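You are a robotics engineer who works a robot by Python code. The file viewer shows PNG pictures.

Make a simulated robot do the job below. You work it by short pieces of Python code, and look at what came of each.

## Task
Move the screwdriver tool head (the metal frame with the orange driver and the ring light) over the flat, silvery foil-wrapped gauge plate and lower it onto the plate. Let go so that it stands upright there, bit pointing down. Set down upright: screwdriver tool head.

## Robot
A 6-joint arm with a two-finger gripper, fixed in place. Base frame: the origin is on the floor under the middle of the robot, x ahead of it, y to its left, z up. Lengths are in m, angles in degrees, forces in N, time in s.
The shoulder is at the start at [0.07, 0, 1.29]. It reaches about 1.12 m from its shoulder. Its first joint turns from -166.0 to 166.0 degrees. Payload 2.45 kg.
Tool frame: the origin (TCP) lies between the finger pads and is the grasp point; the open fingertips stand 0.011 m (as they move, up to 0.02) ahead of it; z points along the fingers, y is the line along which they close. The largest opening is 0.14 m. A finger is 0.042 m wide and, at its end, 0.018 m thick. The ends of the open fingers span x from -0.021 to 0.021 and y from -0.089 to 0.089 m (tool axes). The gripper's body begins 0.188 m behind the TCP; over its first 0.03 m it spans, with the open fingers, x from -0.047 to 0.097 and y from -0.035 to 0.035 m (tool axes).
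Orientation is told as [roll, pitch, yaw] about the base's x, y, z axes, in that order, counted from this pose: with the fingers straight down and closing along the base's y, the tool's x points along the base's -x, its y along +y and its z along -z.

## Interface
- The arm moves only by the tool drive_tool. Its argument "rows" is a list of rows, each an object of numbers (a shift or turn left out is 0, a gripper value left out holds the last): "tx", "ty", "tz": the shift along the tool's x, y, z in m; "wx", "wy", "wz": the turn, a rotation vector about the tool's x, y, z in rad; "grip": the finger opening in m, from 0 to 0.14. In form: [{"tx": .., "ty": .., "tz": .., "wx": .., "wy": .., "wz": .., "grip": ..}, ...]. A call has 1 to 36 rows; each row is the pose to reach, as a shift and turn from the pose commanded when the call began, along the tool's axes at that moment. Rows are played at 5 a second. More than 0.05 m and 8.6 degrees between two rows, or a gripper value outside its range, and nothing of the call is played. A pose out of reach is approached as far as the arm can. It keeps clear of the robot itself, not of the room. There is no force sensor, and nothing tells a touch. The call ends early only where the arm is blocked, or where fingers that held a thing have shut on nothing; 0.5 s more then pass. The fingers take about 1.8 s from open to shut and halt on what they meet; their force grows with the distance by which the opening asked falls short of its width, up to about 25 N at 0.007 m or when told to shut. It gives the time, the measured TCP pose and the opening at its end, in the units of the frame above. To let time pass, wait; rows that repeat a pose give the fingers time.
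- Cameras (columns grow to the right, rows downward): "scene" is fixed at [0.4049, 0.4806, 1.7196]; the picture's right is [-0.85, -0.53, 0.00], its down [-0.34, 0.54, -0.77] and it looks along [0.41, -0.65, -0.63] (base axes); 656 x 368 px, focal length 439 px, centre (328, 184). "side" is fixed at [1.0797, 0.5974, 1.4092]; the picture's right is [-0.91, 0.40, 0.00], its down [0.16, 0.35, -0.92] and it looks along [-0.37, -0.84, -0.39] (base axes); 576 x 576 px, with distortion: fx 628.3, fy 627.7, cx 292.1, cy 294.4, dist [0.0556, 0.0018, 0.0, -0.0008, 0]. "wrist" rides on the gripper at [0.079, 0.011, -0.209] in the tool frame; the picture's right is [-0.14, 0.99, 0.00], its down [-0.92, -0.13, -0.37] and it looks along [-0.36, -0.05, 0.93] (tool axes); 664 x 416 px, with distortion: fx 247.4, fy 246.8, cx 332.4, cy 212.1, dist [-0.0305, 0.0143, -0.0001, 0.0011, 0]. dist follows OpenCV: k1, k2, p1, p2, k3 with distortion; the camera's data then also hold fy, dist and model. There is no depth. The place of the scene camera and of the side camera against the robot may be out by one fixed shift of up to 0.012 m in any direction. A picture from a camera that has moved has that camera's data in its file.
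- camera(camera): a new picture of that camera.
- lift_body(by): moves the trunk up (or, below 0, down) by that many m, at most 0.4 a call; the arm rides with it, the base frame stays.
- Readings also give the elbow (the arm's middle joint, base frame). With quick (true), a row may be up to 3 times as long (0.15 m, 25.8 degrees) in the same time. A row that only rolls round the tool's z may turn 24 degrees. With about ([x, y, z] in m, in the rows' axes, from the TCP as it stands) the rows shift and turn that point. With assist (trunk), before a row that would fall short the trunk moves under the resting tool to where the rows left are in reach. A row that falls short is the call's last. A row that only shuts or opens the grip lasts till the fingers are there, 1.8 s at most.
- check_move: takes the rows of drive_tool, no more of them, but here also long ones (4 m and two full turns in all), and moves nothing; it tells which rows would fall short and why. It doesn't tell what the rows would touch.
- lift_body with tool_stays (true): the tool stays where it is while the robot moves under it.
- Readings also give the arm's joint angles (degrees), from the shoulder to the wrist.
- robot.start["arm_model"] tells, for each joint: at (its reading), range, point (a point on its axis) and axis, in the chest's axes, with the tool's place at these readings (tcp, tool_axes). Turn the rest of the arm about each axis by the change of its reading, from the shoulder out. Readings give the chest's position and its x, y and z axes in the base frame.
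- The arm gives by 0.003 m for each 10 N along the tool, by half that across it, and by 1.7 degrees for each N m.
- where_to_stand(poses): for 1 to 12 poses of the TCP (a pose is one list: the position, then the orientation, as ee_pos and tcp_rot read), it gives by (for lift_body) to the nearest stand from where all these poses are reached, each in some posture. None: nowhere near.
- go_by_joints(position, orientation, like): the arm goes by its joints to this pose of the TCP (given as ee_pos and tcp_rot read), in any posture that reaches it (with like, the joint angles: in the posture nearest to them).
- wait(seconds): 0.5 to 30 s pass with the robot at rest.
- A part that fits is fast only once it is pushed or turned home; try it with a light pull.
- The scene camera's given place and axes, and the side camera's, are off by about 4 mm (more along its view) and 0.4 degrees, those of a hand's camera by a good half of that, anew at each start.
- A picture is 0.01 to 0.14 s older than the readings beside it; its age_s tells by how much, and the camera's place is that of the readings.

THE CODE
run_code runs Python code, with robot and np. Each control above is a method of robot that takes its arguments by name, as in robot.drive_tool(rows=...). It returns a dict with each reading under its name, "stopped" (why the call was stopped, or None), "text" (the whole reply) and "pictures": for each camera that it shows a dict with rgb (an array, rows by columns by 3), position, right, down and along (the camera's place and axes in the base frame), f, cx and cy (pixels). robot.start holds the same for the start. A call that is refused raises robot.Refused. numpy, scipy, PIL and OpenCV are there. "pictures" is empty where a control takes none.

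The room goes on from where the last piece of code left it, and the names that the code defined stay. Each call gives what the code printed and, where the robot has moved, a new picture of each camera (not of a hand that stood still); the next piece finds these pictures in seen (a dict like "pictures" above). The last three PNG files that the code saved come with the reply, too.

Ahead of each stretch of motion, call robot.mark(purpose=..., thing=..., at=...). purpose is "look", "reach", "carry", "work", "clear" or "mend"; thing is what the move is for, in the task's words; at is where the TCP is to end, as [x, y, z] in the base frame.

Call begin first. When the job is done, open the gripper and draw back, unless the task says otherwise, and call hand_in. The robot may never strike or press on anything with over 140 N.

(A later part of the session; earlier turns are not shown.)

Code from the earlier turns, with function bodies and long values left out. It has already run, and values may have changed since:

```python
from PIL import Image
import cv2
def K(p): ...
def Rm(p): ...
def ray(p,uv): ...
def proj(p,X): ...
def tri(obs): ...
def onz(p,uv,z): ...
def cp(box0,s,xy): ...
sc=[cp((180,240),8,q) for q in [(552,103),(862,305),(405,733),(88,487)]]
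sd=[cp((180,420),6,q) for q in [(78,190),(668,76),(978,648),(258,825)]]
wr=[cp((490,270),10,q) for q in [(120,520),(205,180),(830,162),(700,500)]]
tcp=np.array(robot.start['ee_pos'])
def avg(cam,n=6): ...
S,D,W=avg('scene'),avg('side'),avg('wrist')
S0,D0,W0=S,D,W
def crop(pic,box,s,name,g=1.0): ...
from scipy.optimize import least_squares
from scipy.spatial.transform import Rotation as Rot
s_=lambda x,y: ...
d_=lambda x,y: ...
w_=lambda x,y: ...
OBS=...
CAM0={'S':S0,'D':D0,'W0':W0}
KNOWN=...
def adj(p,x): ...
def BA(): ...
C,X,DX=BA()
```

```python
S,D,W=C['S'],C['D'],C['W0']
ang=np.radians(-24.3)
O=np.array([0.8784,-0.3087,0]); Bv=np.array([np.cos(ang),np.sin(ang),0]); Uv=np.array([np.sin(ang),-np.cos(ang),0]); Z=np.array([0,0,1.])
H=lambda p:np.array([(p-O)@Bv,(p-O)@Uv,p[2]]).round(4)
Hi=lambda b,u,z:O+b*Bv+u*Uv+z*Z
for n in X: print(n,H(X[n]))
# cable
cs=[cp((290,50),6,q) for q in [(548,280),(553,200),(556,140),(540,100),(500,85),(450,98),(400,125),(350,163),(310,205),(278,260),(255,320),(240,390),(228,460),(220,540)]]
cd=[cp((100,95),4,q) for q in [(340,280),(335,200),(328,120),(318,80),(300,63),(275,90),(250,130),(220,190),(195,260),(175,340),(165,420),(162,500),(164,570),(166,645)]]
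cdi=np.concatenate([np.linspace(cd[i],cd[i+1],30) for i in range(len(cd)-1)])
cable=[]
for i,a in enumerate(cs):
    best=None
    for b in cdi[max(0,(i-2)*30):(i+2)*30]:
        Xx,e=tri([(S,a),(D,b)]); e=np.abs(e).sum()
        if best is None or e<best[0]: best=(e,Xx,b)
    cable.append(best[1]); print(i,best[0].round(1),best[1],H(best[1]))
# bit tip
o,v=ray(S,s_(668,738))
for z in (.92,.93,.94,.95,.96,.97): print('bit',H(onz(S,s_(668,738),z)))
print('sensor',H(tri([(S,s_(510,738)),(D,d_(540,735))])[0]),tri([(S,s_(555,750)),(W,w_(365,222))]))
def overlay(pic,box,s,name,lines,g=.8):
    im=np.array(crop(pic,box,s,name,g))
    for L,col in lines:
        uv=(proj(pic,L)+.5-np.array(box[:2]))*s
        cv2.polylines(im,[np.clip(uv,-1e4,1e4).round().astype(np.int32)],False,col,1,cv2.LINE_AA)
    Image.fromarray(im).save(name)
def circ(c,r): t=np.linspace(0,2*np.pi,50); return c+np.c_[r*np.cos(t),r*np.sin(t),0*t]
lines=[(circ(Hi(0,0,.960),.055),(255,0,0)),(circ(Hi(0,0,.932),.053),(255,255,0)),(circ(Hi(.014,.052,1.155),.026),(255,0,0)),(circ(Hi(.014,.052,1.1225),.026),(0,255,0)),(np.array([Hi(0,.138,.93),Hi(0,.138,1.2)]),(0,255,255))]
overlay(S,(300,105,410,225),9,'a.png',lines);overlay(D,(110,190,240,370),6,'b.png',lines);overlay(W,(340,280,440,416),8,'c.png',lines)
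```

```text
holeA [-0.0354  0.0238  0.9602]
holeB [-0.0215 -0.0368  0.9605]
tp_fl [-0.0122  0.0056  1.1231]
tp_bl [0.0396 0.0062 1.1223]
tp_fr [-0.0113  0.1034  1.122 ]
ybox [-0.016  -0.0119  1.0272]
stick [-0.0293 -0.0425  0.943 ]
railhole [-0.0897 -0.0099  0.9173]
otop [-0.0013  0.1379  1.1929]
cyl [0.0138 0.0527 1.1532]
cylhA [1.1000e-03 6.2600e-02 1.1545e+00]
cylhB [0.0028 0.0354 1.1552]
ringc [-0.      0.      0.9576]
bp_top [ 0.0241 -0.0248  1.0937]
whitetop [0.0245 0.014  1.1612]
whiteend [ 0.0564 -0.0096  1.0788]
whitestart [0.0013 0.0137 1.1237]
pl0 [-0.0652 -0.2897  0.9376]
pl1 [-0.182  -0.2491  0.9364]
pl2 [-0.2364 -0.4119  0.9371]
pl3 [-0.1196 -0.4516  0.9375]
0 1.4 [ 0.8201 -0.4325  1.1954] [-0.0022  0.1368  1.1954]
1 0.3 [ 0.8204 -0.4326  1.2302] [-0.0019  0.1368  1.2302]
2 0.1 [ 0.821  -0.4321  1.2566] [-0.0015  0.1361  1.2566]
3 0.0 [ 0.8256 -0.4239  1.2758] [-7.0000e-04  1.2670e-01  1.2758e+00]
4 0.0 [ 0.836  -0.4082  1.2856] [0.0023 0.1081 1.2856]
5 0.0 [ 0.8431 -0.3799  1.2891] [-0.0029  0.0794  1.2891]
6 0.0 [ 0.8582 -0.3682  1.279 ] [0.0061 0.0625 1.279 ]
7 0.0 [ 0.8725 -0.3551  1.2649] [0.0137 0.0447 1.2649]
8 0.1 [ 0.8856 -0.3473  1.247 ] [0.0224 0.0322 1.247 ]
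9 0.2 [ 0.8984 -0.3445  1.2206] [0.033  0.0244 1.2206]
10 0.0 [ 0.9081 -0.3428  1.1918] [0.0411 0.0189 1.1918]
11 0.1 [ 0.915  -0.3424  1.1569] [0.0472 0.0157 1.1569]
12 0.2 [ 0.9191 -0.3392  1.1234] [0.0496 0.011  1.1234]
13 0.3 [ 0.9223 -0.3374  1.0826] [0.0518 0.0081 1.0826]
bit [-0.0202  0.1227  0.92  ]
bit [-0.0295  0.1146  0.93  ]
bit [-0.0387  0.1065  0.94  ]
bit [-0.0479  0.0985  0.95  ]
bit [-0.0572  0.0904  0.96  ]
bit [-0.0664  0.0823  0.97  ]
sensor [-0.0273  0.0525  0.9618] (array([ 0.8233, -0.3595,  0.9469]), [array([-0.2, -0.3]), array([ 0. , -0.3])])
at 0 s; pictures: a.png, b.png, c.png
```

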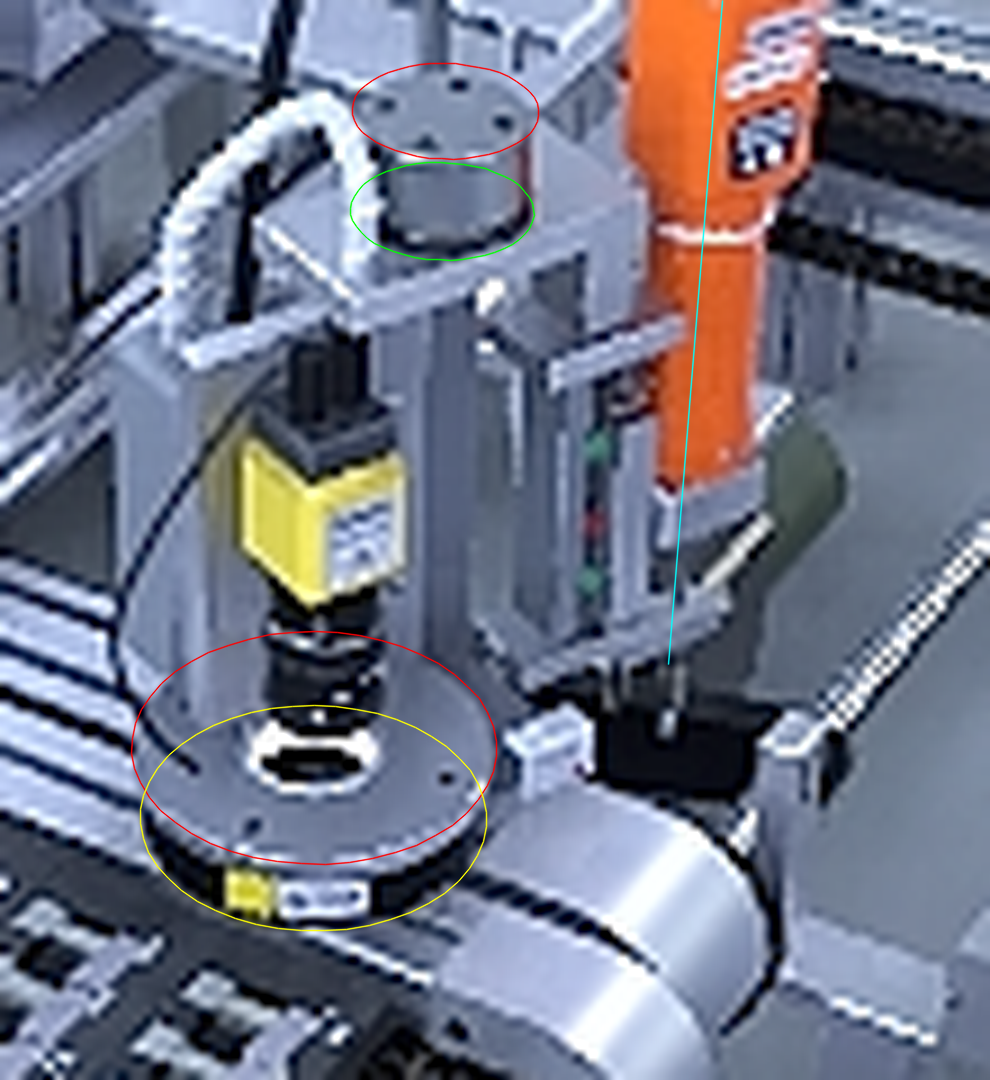

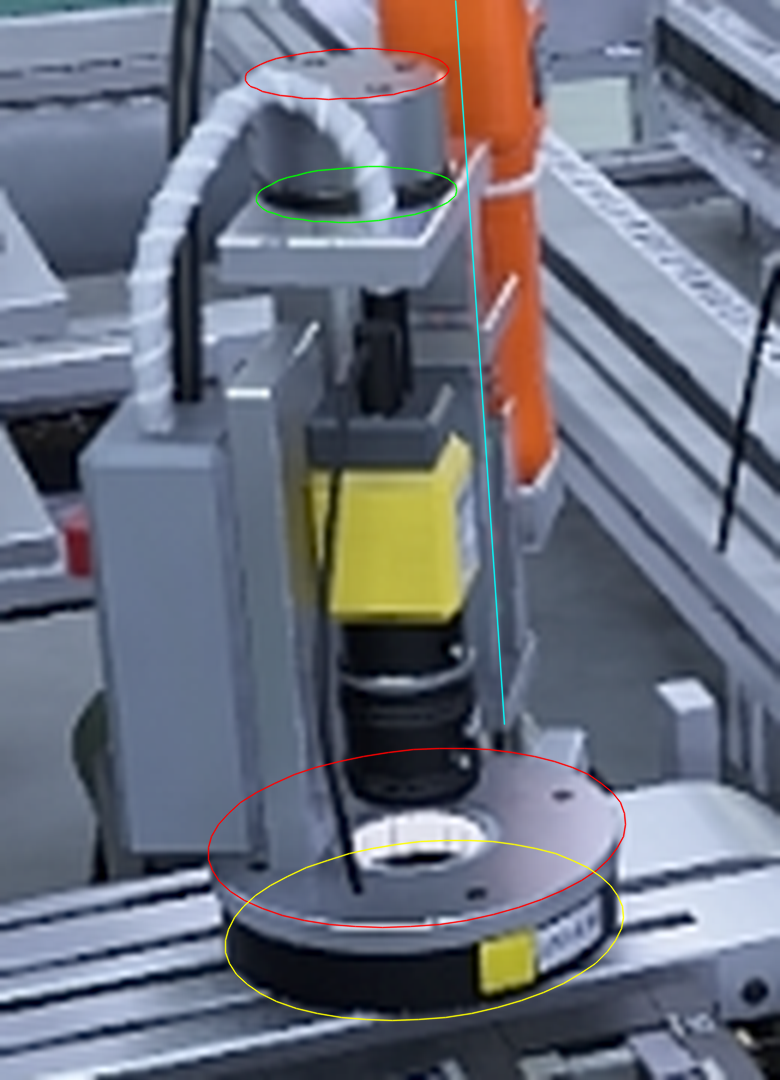

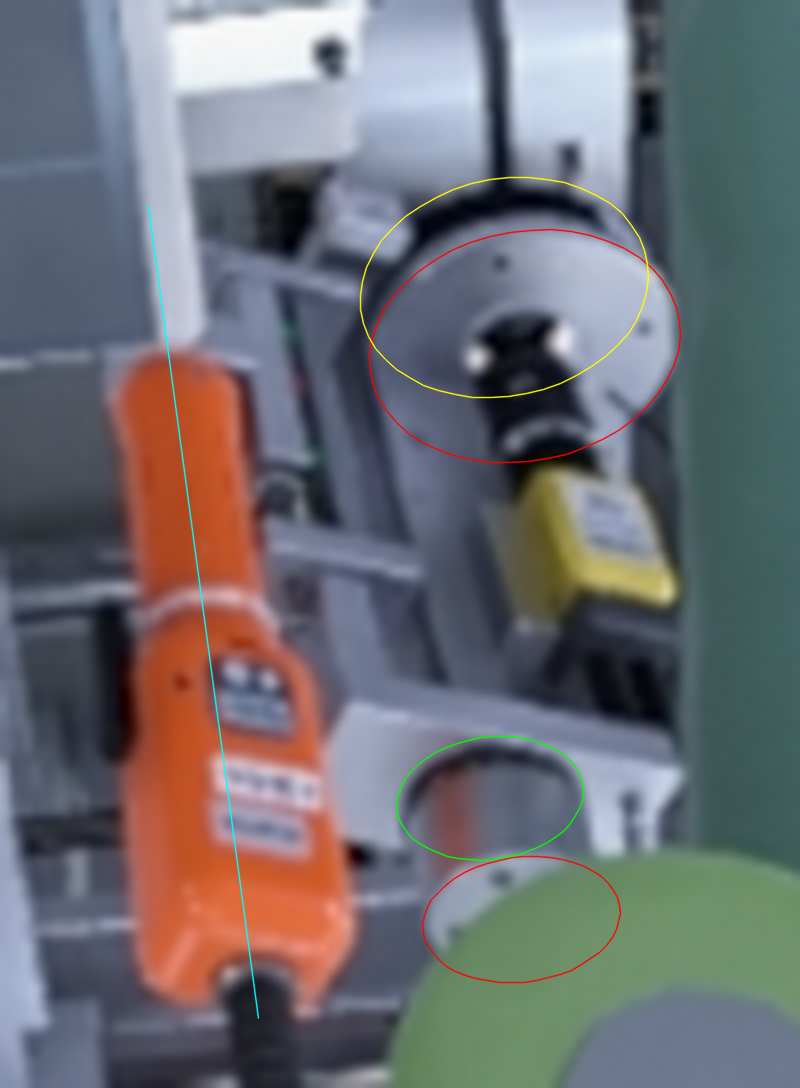

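```python
crop(S,(320,100,520,340),5,'a.png',.85)
crop(D,(220,160,440,460),4,'b.png',.85)
crop(W,(250,200,600,380),4,'c.png',.85)
for nm,q in dict(colL=(420,655),colR=(470,665),lowL=(530,680),lowR=(725,600),pin1=(610,712),upL=(555,375),upR=(685,325),vL=(585,260),vR=(640,240),coltopL=(425,312),coltopR=(478,295)).items():
    o,v=ray(S,s_(*q))
    print(nm,[H(o+v*(b-(o-O)@Bv)/(v@Bv)) for b in(-.02,-.012,0,.01)])
```

```text
colL [array([-0.02  ,  0.0239,  0.9966]), array([-0.012 ,  0.0299,  0.9887]), array([0.    , 0.0387, 0.977 ]), array([0.01  , 0.0461, 0.9672])]
colR [array([-0.02  ,  0.0426,  0.9846]), array([-0.012 ,  0.0487,  0.9766]), array([-0.    ,  0.0579,  0.9647]), array([0.01  , 0.0656, 0.9548])]
lowL [array([-0.02  ,  0.0658,  0.9686]), array([-0.012 ,  0.0721,  0.9605]), array([0.    , 0.0817, 0.9483]), array([0.01  , 0.0896, 0.9381])]
lowR [array([-0.02  ,  0.1416,  0.967 ]), array([-0.012 ,  0.1488,  0.9589]), array([0.    , 0.1596, 0.9466]), array([0.01  , 0.1686, 0.9364])]
pin1 [array([-0.02  ,  0.0982,  0.9415]), array([-0.012 ,  0.1049,  0.9331]), array([0.    , 0.115 , 0.9204]), array([0.01  , 0.1234, 0.9099])]
upL [array([-0.02  ,  0.0689,  1.079 ]), array([-0.012 ,  0.0753,  1.0721]), array([0.    , 0.085 , 1.0617]), array([0.01 , 0.093, 1.053])]
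upR [array([-0.02  ,  0.1163,  1.0787]), array([-0.012 ,  0.1232,  1.0718]), array([0.    , 0.1336, 1.0614]), array([0.01  , 0.1423, 1.0527])]
vL [array([-0.02  ,  0.0774,  1.1148]), array([-0.012 ,  0.0839,  1.1083]), array([-0.    ,  0.0937,  1.0985]), array([0.01  , 0.1018, 1.0903])]
vR [array([-0.02  ,  0.097 ,  1.1146]), array([-0.012 ,  0.1038,  1.108 ]), array([-0.    ,  0.1138,  1.0982]), array([0.01  , 0.1222, 1.09  ])]
coltopL [array([-0.02  ,  0.0221,  1.1176]), array([-0.012 ,  0.0279,  1.1111]), array([-0.    ,  0.0368,  1.1013]), array([0.01  , 0.0442, 1.0932])]
coltopR [array([-0.02  ,  0.0401,  1.1166]), array([-0.012 ,  0.0462,  1.1101]), array([0.    , 0.0554, 1.1003]), array([0.01  , 0.063 , 1.0921])]
at 0 s; pictures: a.png, b.png, c.png
```

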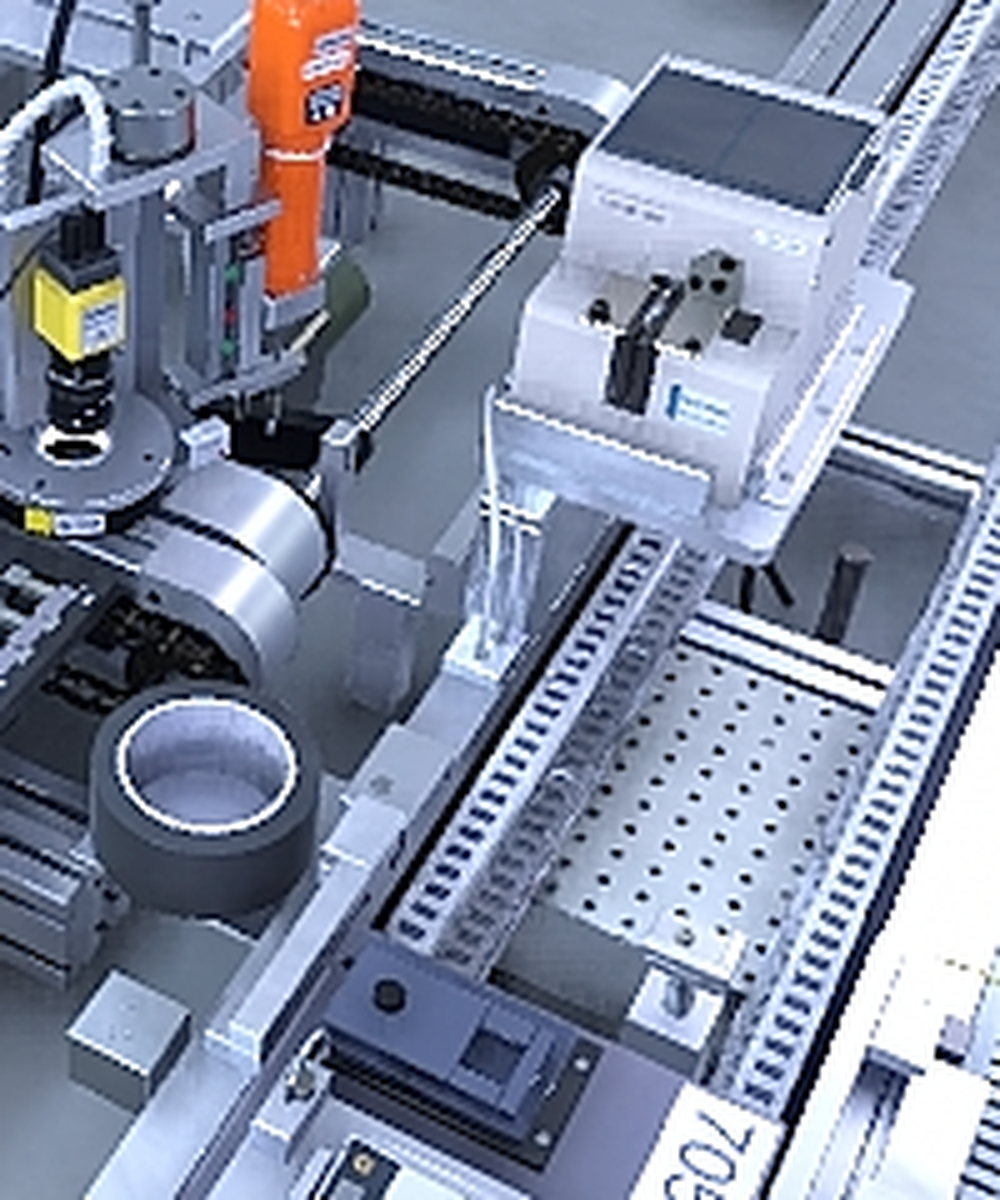

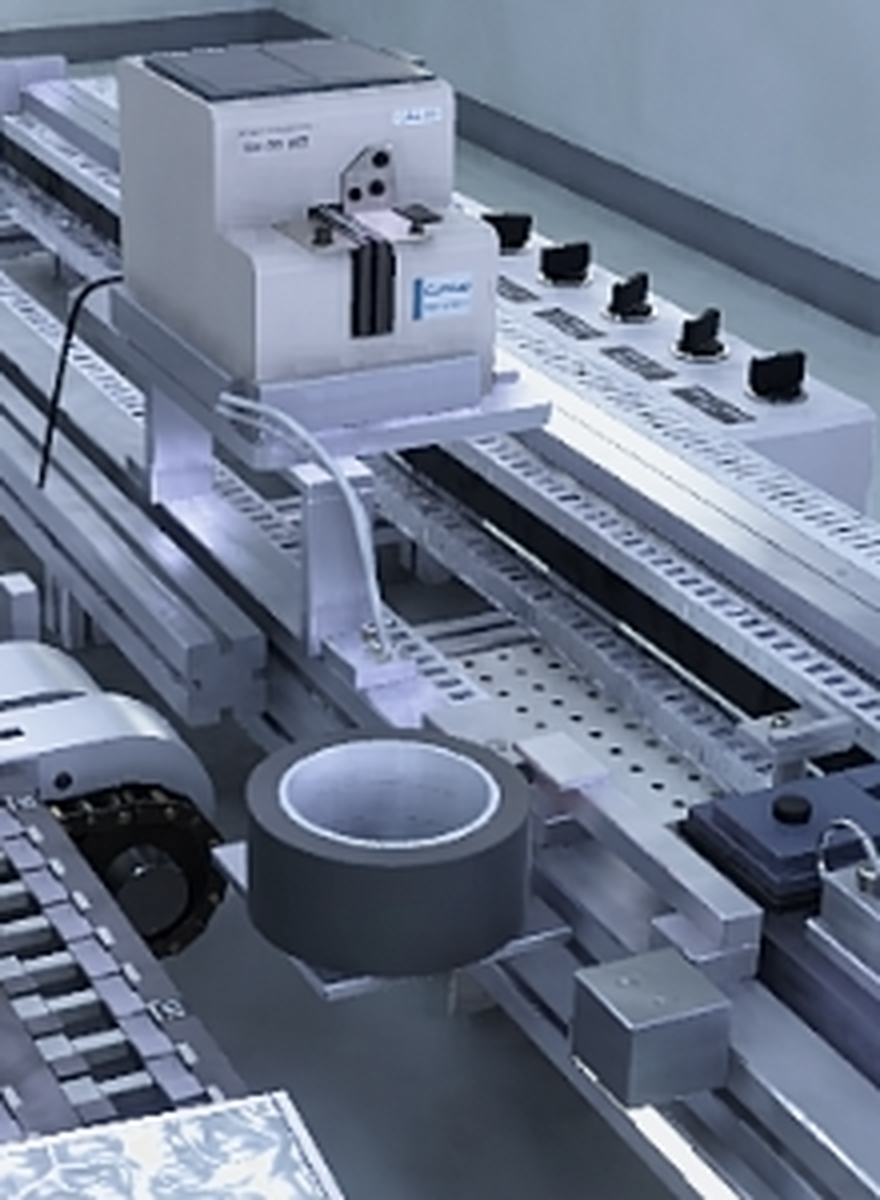

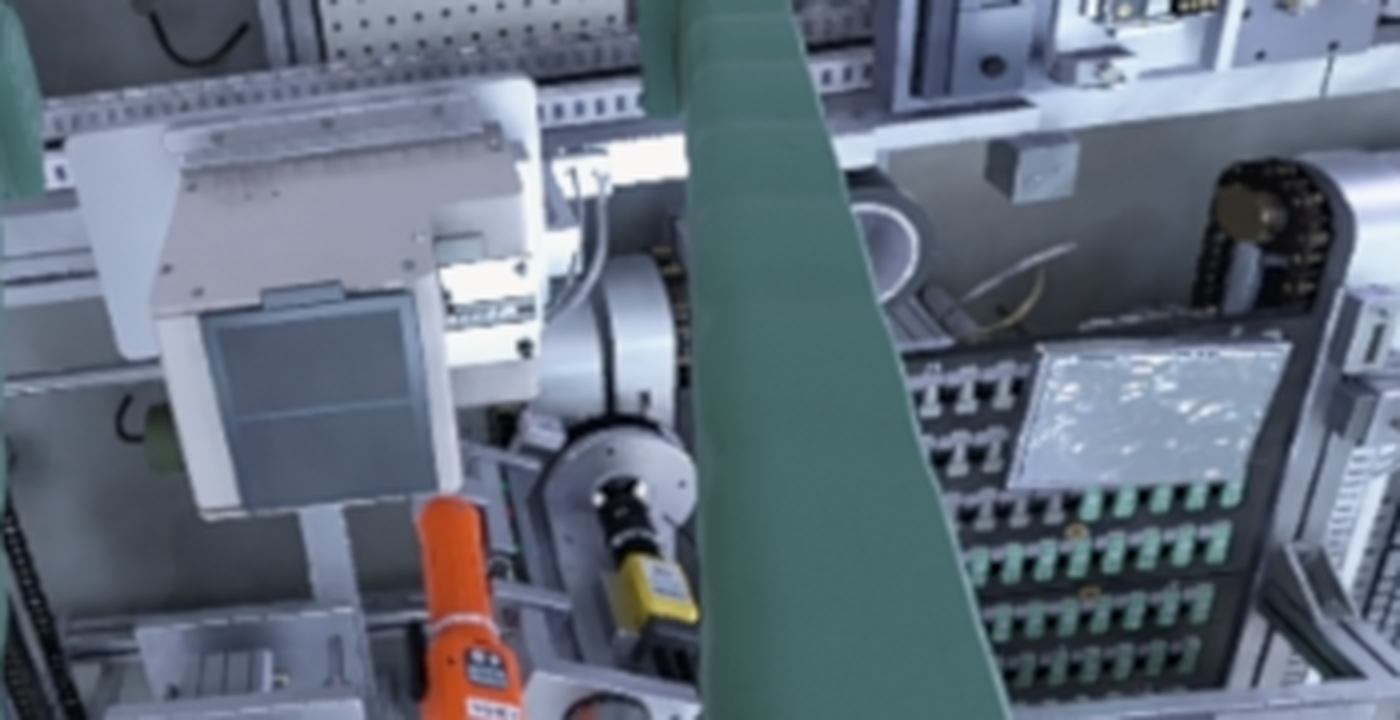

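```python
s2=lambda x,y:cp((320,100),5,(x,y)); d2=lambda x,y:cp((220,160),4,(x,y)); w2=lambda x,y:cp((250,200),4,(x,y))
for n,ob in dict(
 feed_top_a=[(S,s2(597,148)),(D,d2(210,100)),(W,w2(437,492))],
 feed_top_b=[(S,s2(822,212)),(D,d2(437,76)),(W,w2(413,293))],
 feed_top_c=[(S,s2(668,68)),(D,d2(143,57)),(W,w2(243,505))],
 feed_low_a=[(S,s2(525,310)),(D,d2(253,260))],
 feed_low_b=[(S,s2(775,375)),(D,d2(495,232))],
 feed_plate=[(S,s2(768,555)),(D,d2(548,405)),(W,w2(530,80))],
 tape=[(S,s2(207,765)),(D,d2(390,792))],
 box1=[(S,s2(145,1075)),(D,d2(730,1005))],
 box2=[(S,s2(68,1035)),(D,d2(632,1030)),(W,w2(1072,195))],
 box3=[(S,s2(115,972)),(D,d2(575,970)),(W,w2(1012,203))],
 post=[(S,s2(342,432)),(D,d2(15,580))],
 brass=[(S,cp((180,240),8,(238,180))),(D,(150,511.5)),(W,w2(1075,532))],
 ).items(): print(n,tri(ob))
print('tray edge',[onz(D,q,.92).round(3) for q in [(232,362),(277,432),(364,548)]],[onz(S,q,.92).round(3) for q in [(336,220),(290,282),(230,345)]])
print('gantry',[onz(S,q,z).round(3) for z in(1.15,1.2,1.25) for q in [(347,52),(113,225)]], [onz(D,(8,170),z).round(3) for z in(1.15,1.2,1.25)])
print(tri([(S,(347,52)),(D,(8,170))]))
R0=np.diag([-1.,1,-1])
def Rt(yaw,pitch): # pitch = degrees below horizontal
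    return Rot.from_euler('xyz',[0,-(90-pitch),yaw],degrees=True).as_matrix()@R0
def rpy(R): return Rot.from_matrix(R@R0.T).as_euler('xyz',degrees=True)
print(Rt(-24,40).round(2))
for p in (10,30,45,60,70,80,90):
    print(p,[robot.where_to_stand(poses=[list(x)+list(rpy(Rt(y,p)))])['text'] for x,y in [(Hi(.014,.052,1.1),-24),([.84,.07,1.1],-75)]])
```

```text
feed_top_a (array([ 0.6618, -0.4384,  1.1473]), [array([-0.2, -0.2]), array([ 0.2, -0.1]), array([-0.1, -0.3])])
feed_top_b (array([ 0.5501, -0.4369,  1.149 ]), [array([0.4, 0.3]), array([-0.7, -0.3]), array([ 0.4, -0.1])])
feed_top_c (array([ 0.6586, -0.5289,  1.1481]), [array([-0.3, -0. ]), array([0.7, 0.3]), array([-0.4,  0.5])])
feed_low_a (array([ 0.6655, -0.3786,  1.0876]), [array([-0.1, -0.9]), array([0.7, 1. ])])
feed_low_b (array([ 0.544 , -0.3864,  1.0876]), [array([0.1, 0.7]), array([-0.6, -0.8])])
feed_plate (array([ 0.5242, -0.3613,  1.007 ]), [array([-0.7, -0.5]), array([0.6, 0. ]), array([-0.2, -0.5])])
tape (array([ 0.7085, -0.1499,  0.948 ]), [array([-0. , -0.1]), array([0.1, 0.1])])
box1 (array([6.543e-01, 4.000e-04, 9.303e-01]), [array([-0.,  0.]), array([-0., -0.])])
box2 (array([6.922e-01, 1.000e-04, 9.300e-01]), [array([-0. , -0.2]), array([0. , 0.1]), array([ 0.1, -0.1])])
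box3 (array([ 0.692 , -0.0386,  0.9303]), [array([-0. , -0.4]), array([-0.2,  0.3]), array([ 0.2, -0.3])])
post (array([ 0.7691, -0.4177,  0.9376]), [array([-0.1, -0.5]), array([0.4, 0.5])])
brass (array([1.0041, 0.048 , 0.9261]), [array([-0.1,  0.2]), array([-0.5, -0.7]), array([ 0. , -0.2])])
tray edge [array([ 0.815, -0.238,  0.92 ]), array([ 0.822, -0.036,  0.92 ]), array([0.817, 0.182, 0.92 ])] [array([ 0.829, -0.237,  0.92 ]), array([ 0.812, -0.01 ,  0.92 ]), array([0.822, 0.18 , 0.92 ])]
gantry [array([ 1.085, -0.722,  1.15 ]), array([1.047, 0.198, 1.15 ]), array([ 1.025, -0.617,  1.2  ]), array([0.991, 0.223, 1.2  ]), array([ 0.965, -0.511,  1.25 ]), array([0.934, 0.247, 1.25 ])] [array([ 1.087, -0.735,  1.15 ]), array([ 1.086, -0.472,  1.2  ]), array([ 1.085, -0.209,  1.25 ])]
(array([ 1.0867, -0.7241,  1.1506]), [array([-0.1, -0.5]), array([0.5, 0.6])])
[[-0.59  0.41  0.7 ]
 [ 0.26  0.91 -0.31]
 [-0.77  0.   -0.64]]
10 ['by: 0.0', 'by: None']
30 ['by: 0.0', 'by: None']
45 ['by: 0.0', 'by: None']
60 ['by: 0.0', 'by: 0.1']
70 ['by: None', 'by: 0.1']
80 ['by: None', 'by: None']
90 ['by: None', 'by: None']
at 0 s; pictures: scene, wrist, side
```

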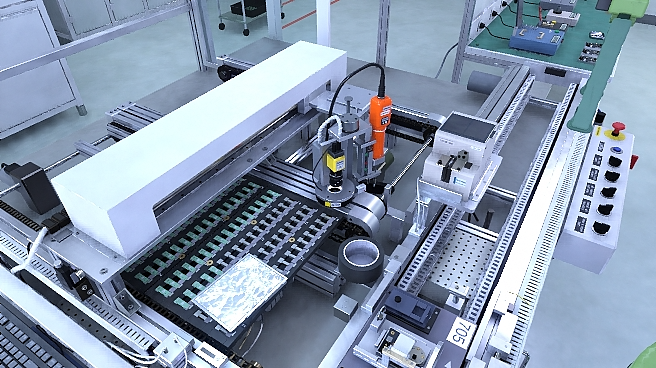

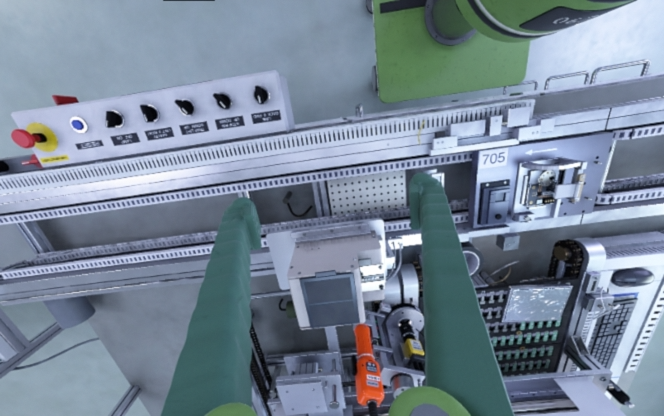

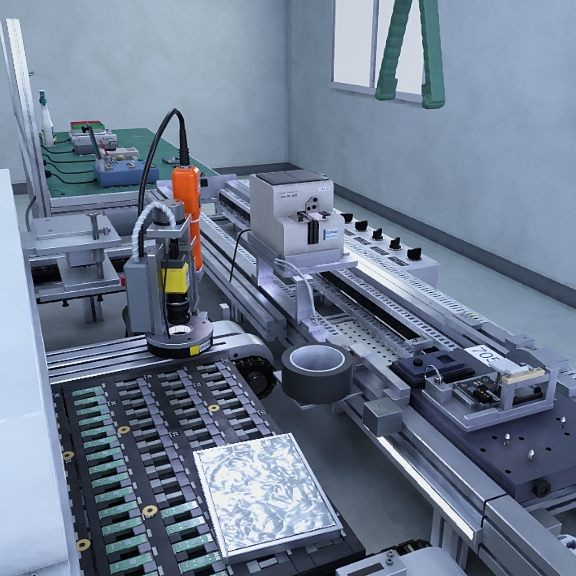

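```python
AM=robot.start['arm_model']; ch=np.array(robot.start['chest position'])
J=[0,1,3,4,5,6]; q0=np.array(AM['at'])[J]; rng=np.array(AM['range'])[J]
pts=np.array(AM['point'])[J]; axs=np.array(AM['axis'])[J]
def fk(q,dz=0,all=False):
    R=np.eye(3);t=np.zeros(3);js=[]
    for i in range(6):
        js.append(R@pts[i]+t+ch+[0,0,dz])
        Ri=Rot.from_rotvec(axs[i]*np.radians(q[i]-q0[i])).as_matrix()
        t=t+R@(pts[i]-Ri@pts[i]);R=R@Ri
    p=R@np.array(AM['tcp'])+t+ch+[0,0,dz]
    return (p,R@R0,js) if all else (p,R@R0)
def ik(p,R,q,dz=0):
    def f(q):
        a,b=fk(q,dz);return np.r_[a-p,.3*Rot.from_matrix(b@R.T).as_rotvec()]
    o=least_squares(f,np.clip(q,rng[:,0]+.1,rng[:,1]-.1),bounds=(rng[:,0],rng[:,1]),x_scale=50);return o.x,np.linalg.norm(o.fun)
np.set_printoptions(suppress=True,linewidth=150)
for p in (0,15,25,35,45,55,62):
    q,e=ik(Hi(.014,.052,1.1),Rt(-24.3,p),[24,40,70,0,-10,0]);print(p,'pick',q.round(),round(e,4))
    for y in(-45,-55,-65):
        u=np.array([np.sin(np.radians(y)),-np.cos(np.radians(y)),0]);b=np.array([-u[1],u[0],0])
        q2,e=ik(np.array([.885,.075,1.105])+.052*u+.014*b,Rt(y,p),[-20,50,50,-80,-50,80]);print('    place',y,q2.round(),round(e,4))
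```

```text
0 pick [ 24.  63.  97.  -0. -70.   0.] 0.0
    place -45 [-24.  66.  85.  72. -80. -27.] 0.0
    place -55 [-26.  71.  73.  83. -85. -36.] 0.0
    place -65 [-27.  77.  57. -88.  92. 134.] 0.0
15 pick [ 24.  53.  99.  -0. -48.   0.] 0.0
    place -45 [-23.  57.  89. -99.  66. 145.] 0.0
    place -55 [-25.  62.  77. -87.  72. 137.] 0.0
    place -65 [-26.  68.  63. -78.  81. 130.] 0.0
25 pick [ 24.  49.  97.  -0. -31.   0.] 0.0
    place -45 [-22.  52.  89. -91.  56. 136.] 0.0
    place -55 [-24.  57.  78. -79.  65. 130.] 0.0
    place -65 [-25.  63.  65. -70.  75. 125.] 0.0
35 pick [ 24.  47.  92.  -1. -14.   0.] 0.0
    place -45 [-19.  49.  86. -78.  49. 123.] 0.0
    place -55 [-21.  53.  77. -69.  59. 120.] 0.0
    place -65 [-23.  59.  65. -61.  70. 118.] 0.0
45 pick [24. 47. 83.  1.  5. -1.] 0.0
    place -45 [-17.  47.  82. -62.  45. 105.] 0.0
    place -55 [-19.  51.  74. -56.  55. 107.] 0.0
    place -65 [-20.  56.  64. -51.  66. 109.] 0.0
55 pick [24. 50. 71.  0. 24. -0.] 0.0
    place -45 [-13.  47.  76. -43.  46.  86.] 0.0
    place -55 [-15.  50.  70. -41.  55.  93.] 0.0
    place -65 [-16.  55.  61. -39.  64.  99.] 0.0
62 pick [24. 54. 60.  0. 38. -0.] 0.0
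    place -45 [-11.  48.  70. -31.  49.  74.] 0.0
    place -55 [-13.  51.  65. -31.  57.  84.] 0.0
    place -65 [-14.  54.  58. -31.  65.  92.] 0.0
at 0 s; pictures: none, as the robot has not moved
```

```python
from scipy.spatial.transform import Slerp
cur=dict(p=np.array(robot.start['ee_pos']),R=R0.copy(),g=.14)
def mkrows(poses):
    rows=[]
    for p,R,g in poses:
        t=cur['R'].T@(p-cur['p']); w=Rot.from_matrix(cur['R'].T@R).as_rotvec()
        r=dict(zip(['tx','ty','tz','wx','wy','wz'],map(float,np.r_[t,w])))
        if g is not None: r['grip']=float(g)
        rows.append(r)
    return rows
def ease(n): s=np.arange(1,n+1)/n; return (1-np.cos(np.pi*s))/2
def bez(cps,s):
    c=np.array(cps,float)
    while len(c)>1: c=c[:-1]*(1-s)+c[1:]*s
    return c[0]
def path(p,R,n,via=(),g=None):
    sl=Slerp([0,1],Rot.from_matrix([cur['R'],R]))
    return [(bez([cur['p'],*via,p],s),sl(min(s,1)).as_matrix(),None if g is None else cur['g']+(g-cur['g'])*s) for s in ease(n)]
def go(poses):
    r=robot.drive_tool(rows=mkrows(poses))
    cur['p'],cur['R']=poses[-1][0],poses[-1][1]
    if poses[-1][2] is not None: cur['g']=poses[-1][2]
    print(r['text']); return r
pre=Hi(-.085,.052,1.185)
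ps=path(pre,Rt(-24.3,55),18,via=[np.array([.62,-.33,1.28])])
q=q0
for p,R,g in ps[1::2]:
    q,e=ik(p,R,q);print(p.round(3),q.round(),round(e,4))
ck=robot.check_move(rows=mkrows(ps));print(ck['text'])
```

```text
[ 0.395 -0.441  1.284] [ 54.  18.  89.   1.  73. -54.] 0.0
[ 0.435 -0.422  1.282] [ 51.  17.  90.   3.  70. -49.] 0.0
[ 0.495 -0.396  1.277] [ 45.  17.  91.   5.  64. -41.] 0.0
[ 0.565 -0.369  1.265] [ 40.  18.  92.   7.  56. -33.] 0.0
[ 0.634 -0.347  1.248] [ 34.  21.  93.   7.  46. -24.] 0.0
[ 0.695 -0.332  1.227] [ 30.  24.  93.   6.  37. -16.] 0.0
[ 0.741 -0.325  1.206] [27. 28. 93.  4. 29. -9.] 0.0
[ 0.77  -0.322  1.191] [25. 31. 92.  2. 24. -3.] 0.0
[ 0.78  -0.321  1.185] [24. 32. 92.  0. 22. -0.] 0.0
every row is in reach
at 0 s; pictures: scene, wrist, side
```

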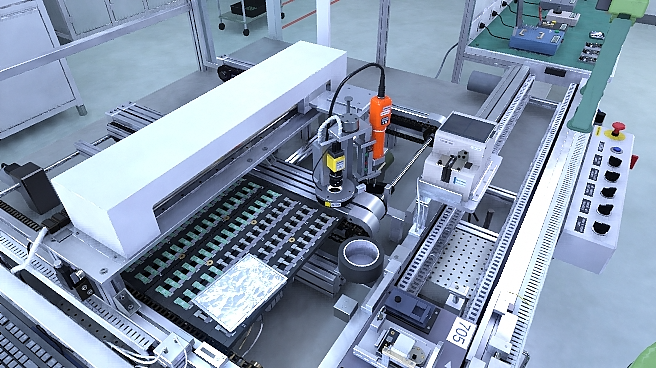

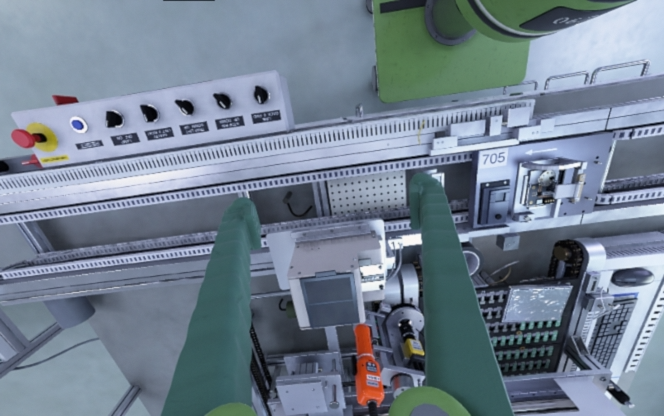

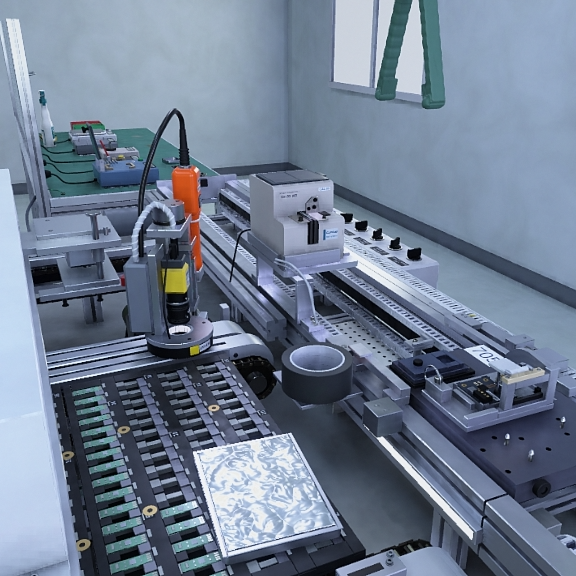

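```python
robot.mark(purpose='reach',thing='screwdriver tool head',at=pre.tolist())
r=go(ps)
W1=avg('wrist',4); CAM0['W1']=W1
Wc=adj(W1,DX[2])
print(proj(Wc,[Hi(0,0,.96),Hi(0,.14,1.19),Hi(0,.14,.9),Hi(.014,.052,1.155)]))
crop(W1,(220,110,440,350),5,'a.png',.8)
```

```text
time_s: 4.1
ee_pos: [0.7797, -0.3224, 1.1851]
tcp_rot: [0.2, -35.0, -24.4]
opening: 0.1401
joint angles: [24.4, 31.7, 0.0, 91.4, 0.3, 21.8, -0.2]
elbow: [0.2995, -0.1039, 1.626]
joints allow a turn about the tool's z of: [170.0, -170.0]
trunk travel left (down, up): [-0.1, 0.13]
chest position: [0.0403, 0.0007, 1.2908]
chest axes: [[1.0, 0.0, 0.0003], [0.0, 1.0, 0.0001], [-0.0003, -0.0001, 1.0]]
[[357.36999552 123.43099066]
 [267.61066724 261.17530113]
 [277.74333627 114.42266507]
 [338.58938895 232.11882351]]
at 4 s; pictures: scene, wrist, side, a.png
```

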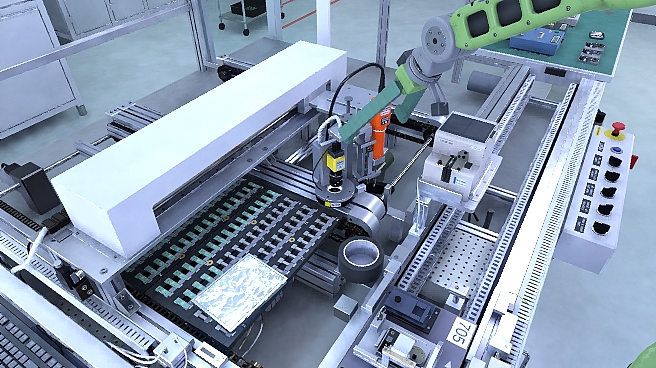

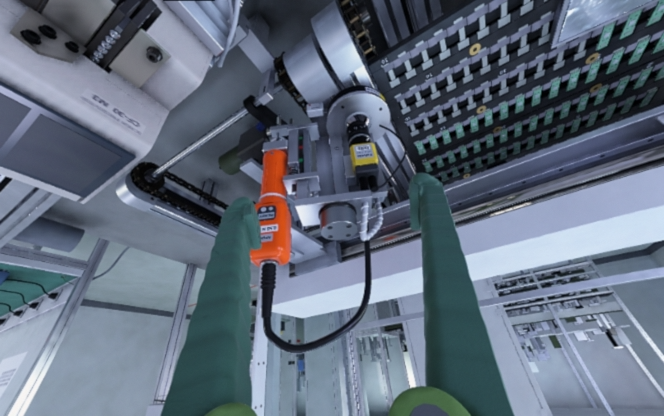

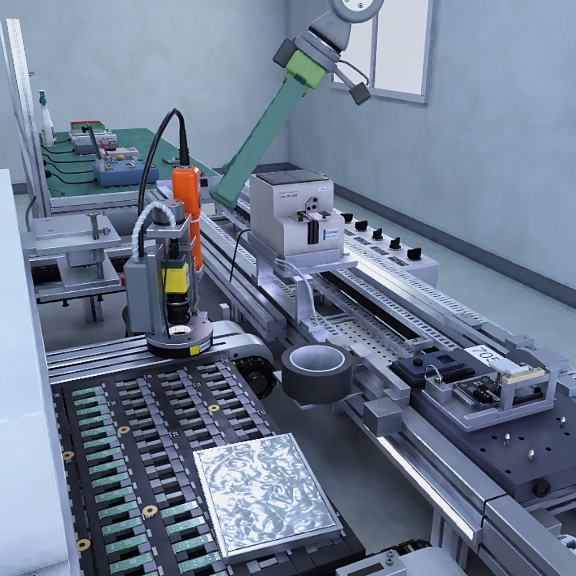

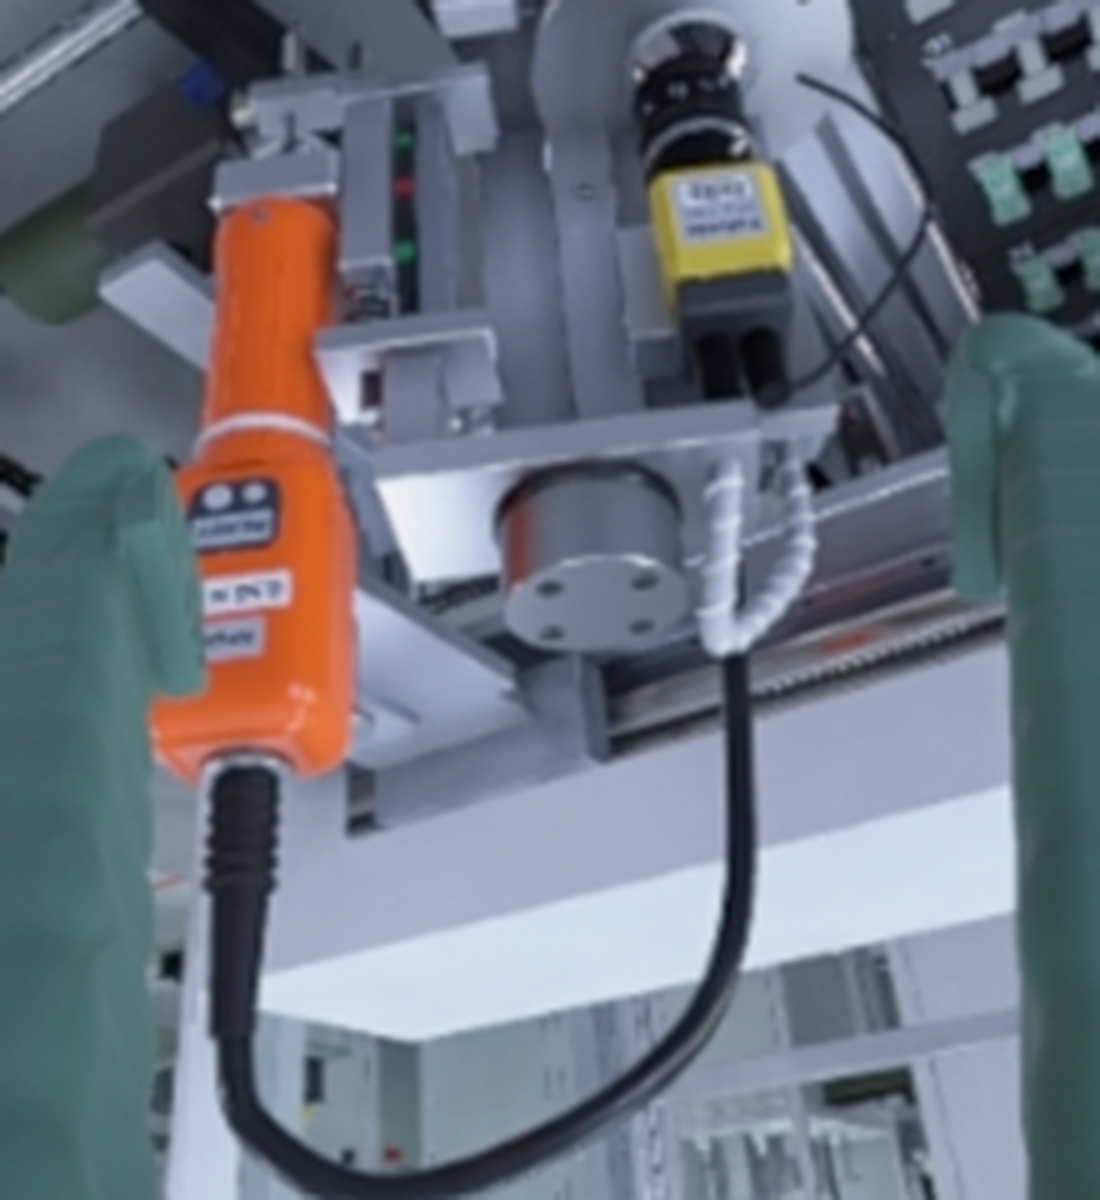

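```python
def rect(pic,b,name,ur=(-.07,.18),zr=(.88,1.22),res=.0003,g=.8):
    us=np.arange(*ur,res);zs=np.arange(zr[1],zr[0],-res)
    U,Zz=np.meshgrid(us,zs);Pw=O+b*Bv+U[...,None]*Uv+Zz[...,None]*Z
    uv=proj(pic,Pw.reshape(-1,3)).reshape(*U.shape,2).astype(np.float32)
    im=cv2.remap(((pic['rgb']/255.)**g*255).astype(np.uint8),uv[...,0],uv[...,1],cv2.INTER_LANCZOS4)
    for u in np.arange(-.06,ur[1],.02):
        x=int((u-ur[0])/res);cv2.line(im,(x,0),(x,12),(255,0,0),1);cv2.putText(im,'%d'%round(u*1000),(x-10,26),0,.45,(255,0,0),1)
    for z in np.arange(zr[0],zr[1],.02):
        y=int((zr[1]-z)/res);cv2.line(im,(0,y),(12,y),(255,0,0),1);cv2.putText(im,'%d'%round(z*1000),(14,y+4),0,.45,(255,0,0),1)
    Image.fromarray(im).save(name)
rect(Wc,0.0,'a.png'); rect(S,0.0,'b.png')
im=crop(W1,(255,80,405,250),7,'c.png',.8)
```

```text
at 4 s; pictures: a.png, b.png, c.png
```

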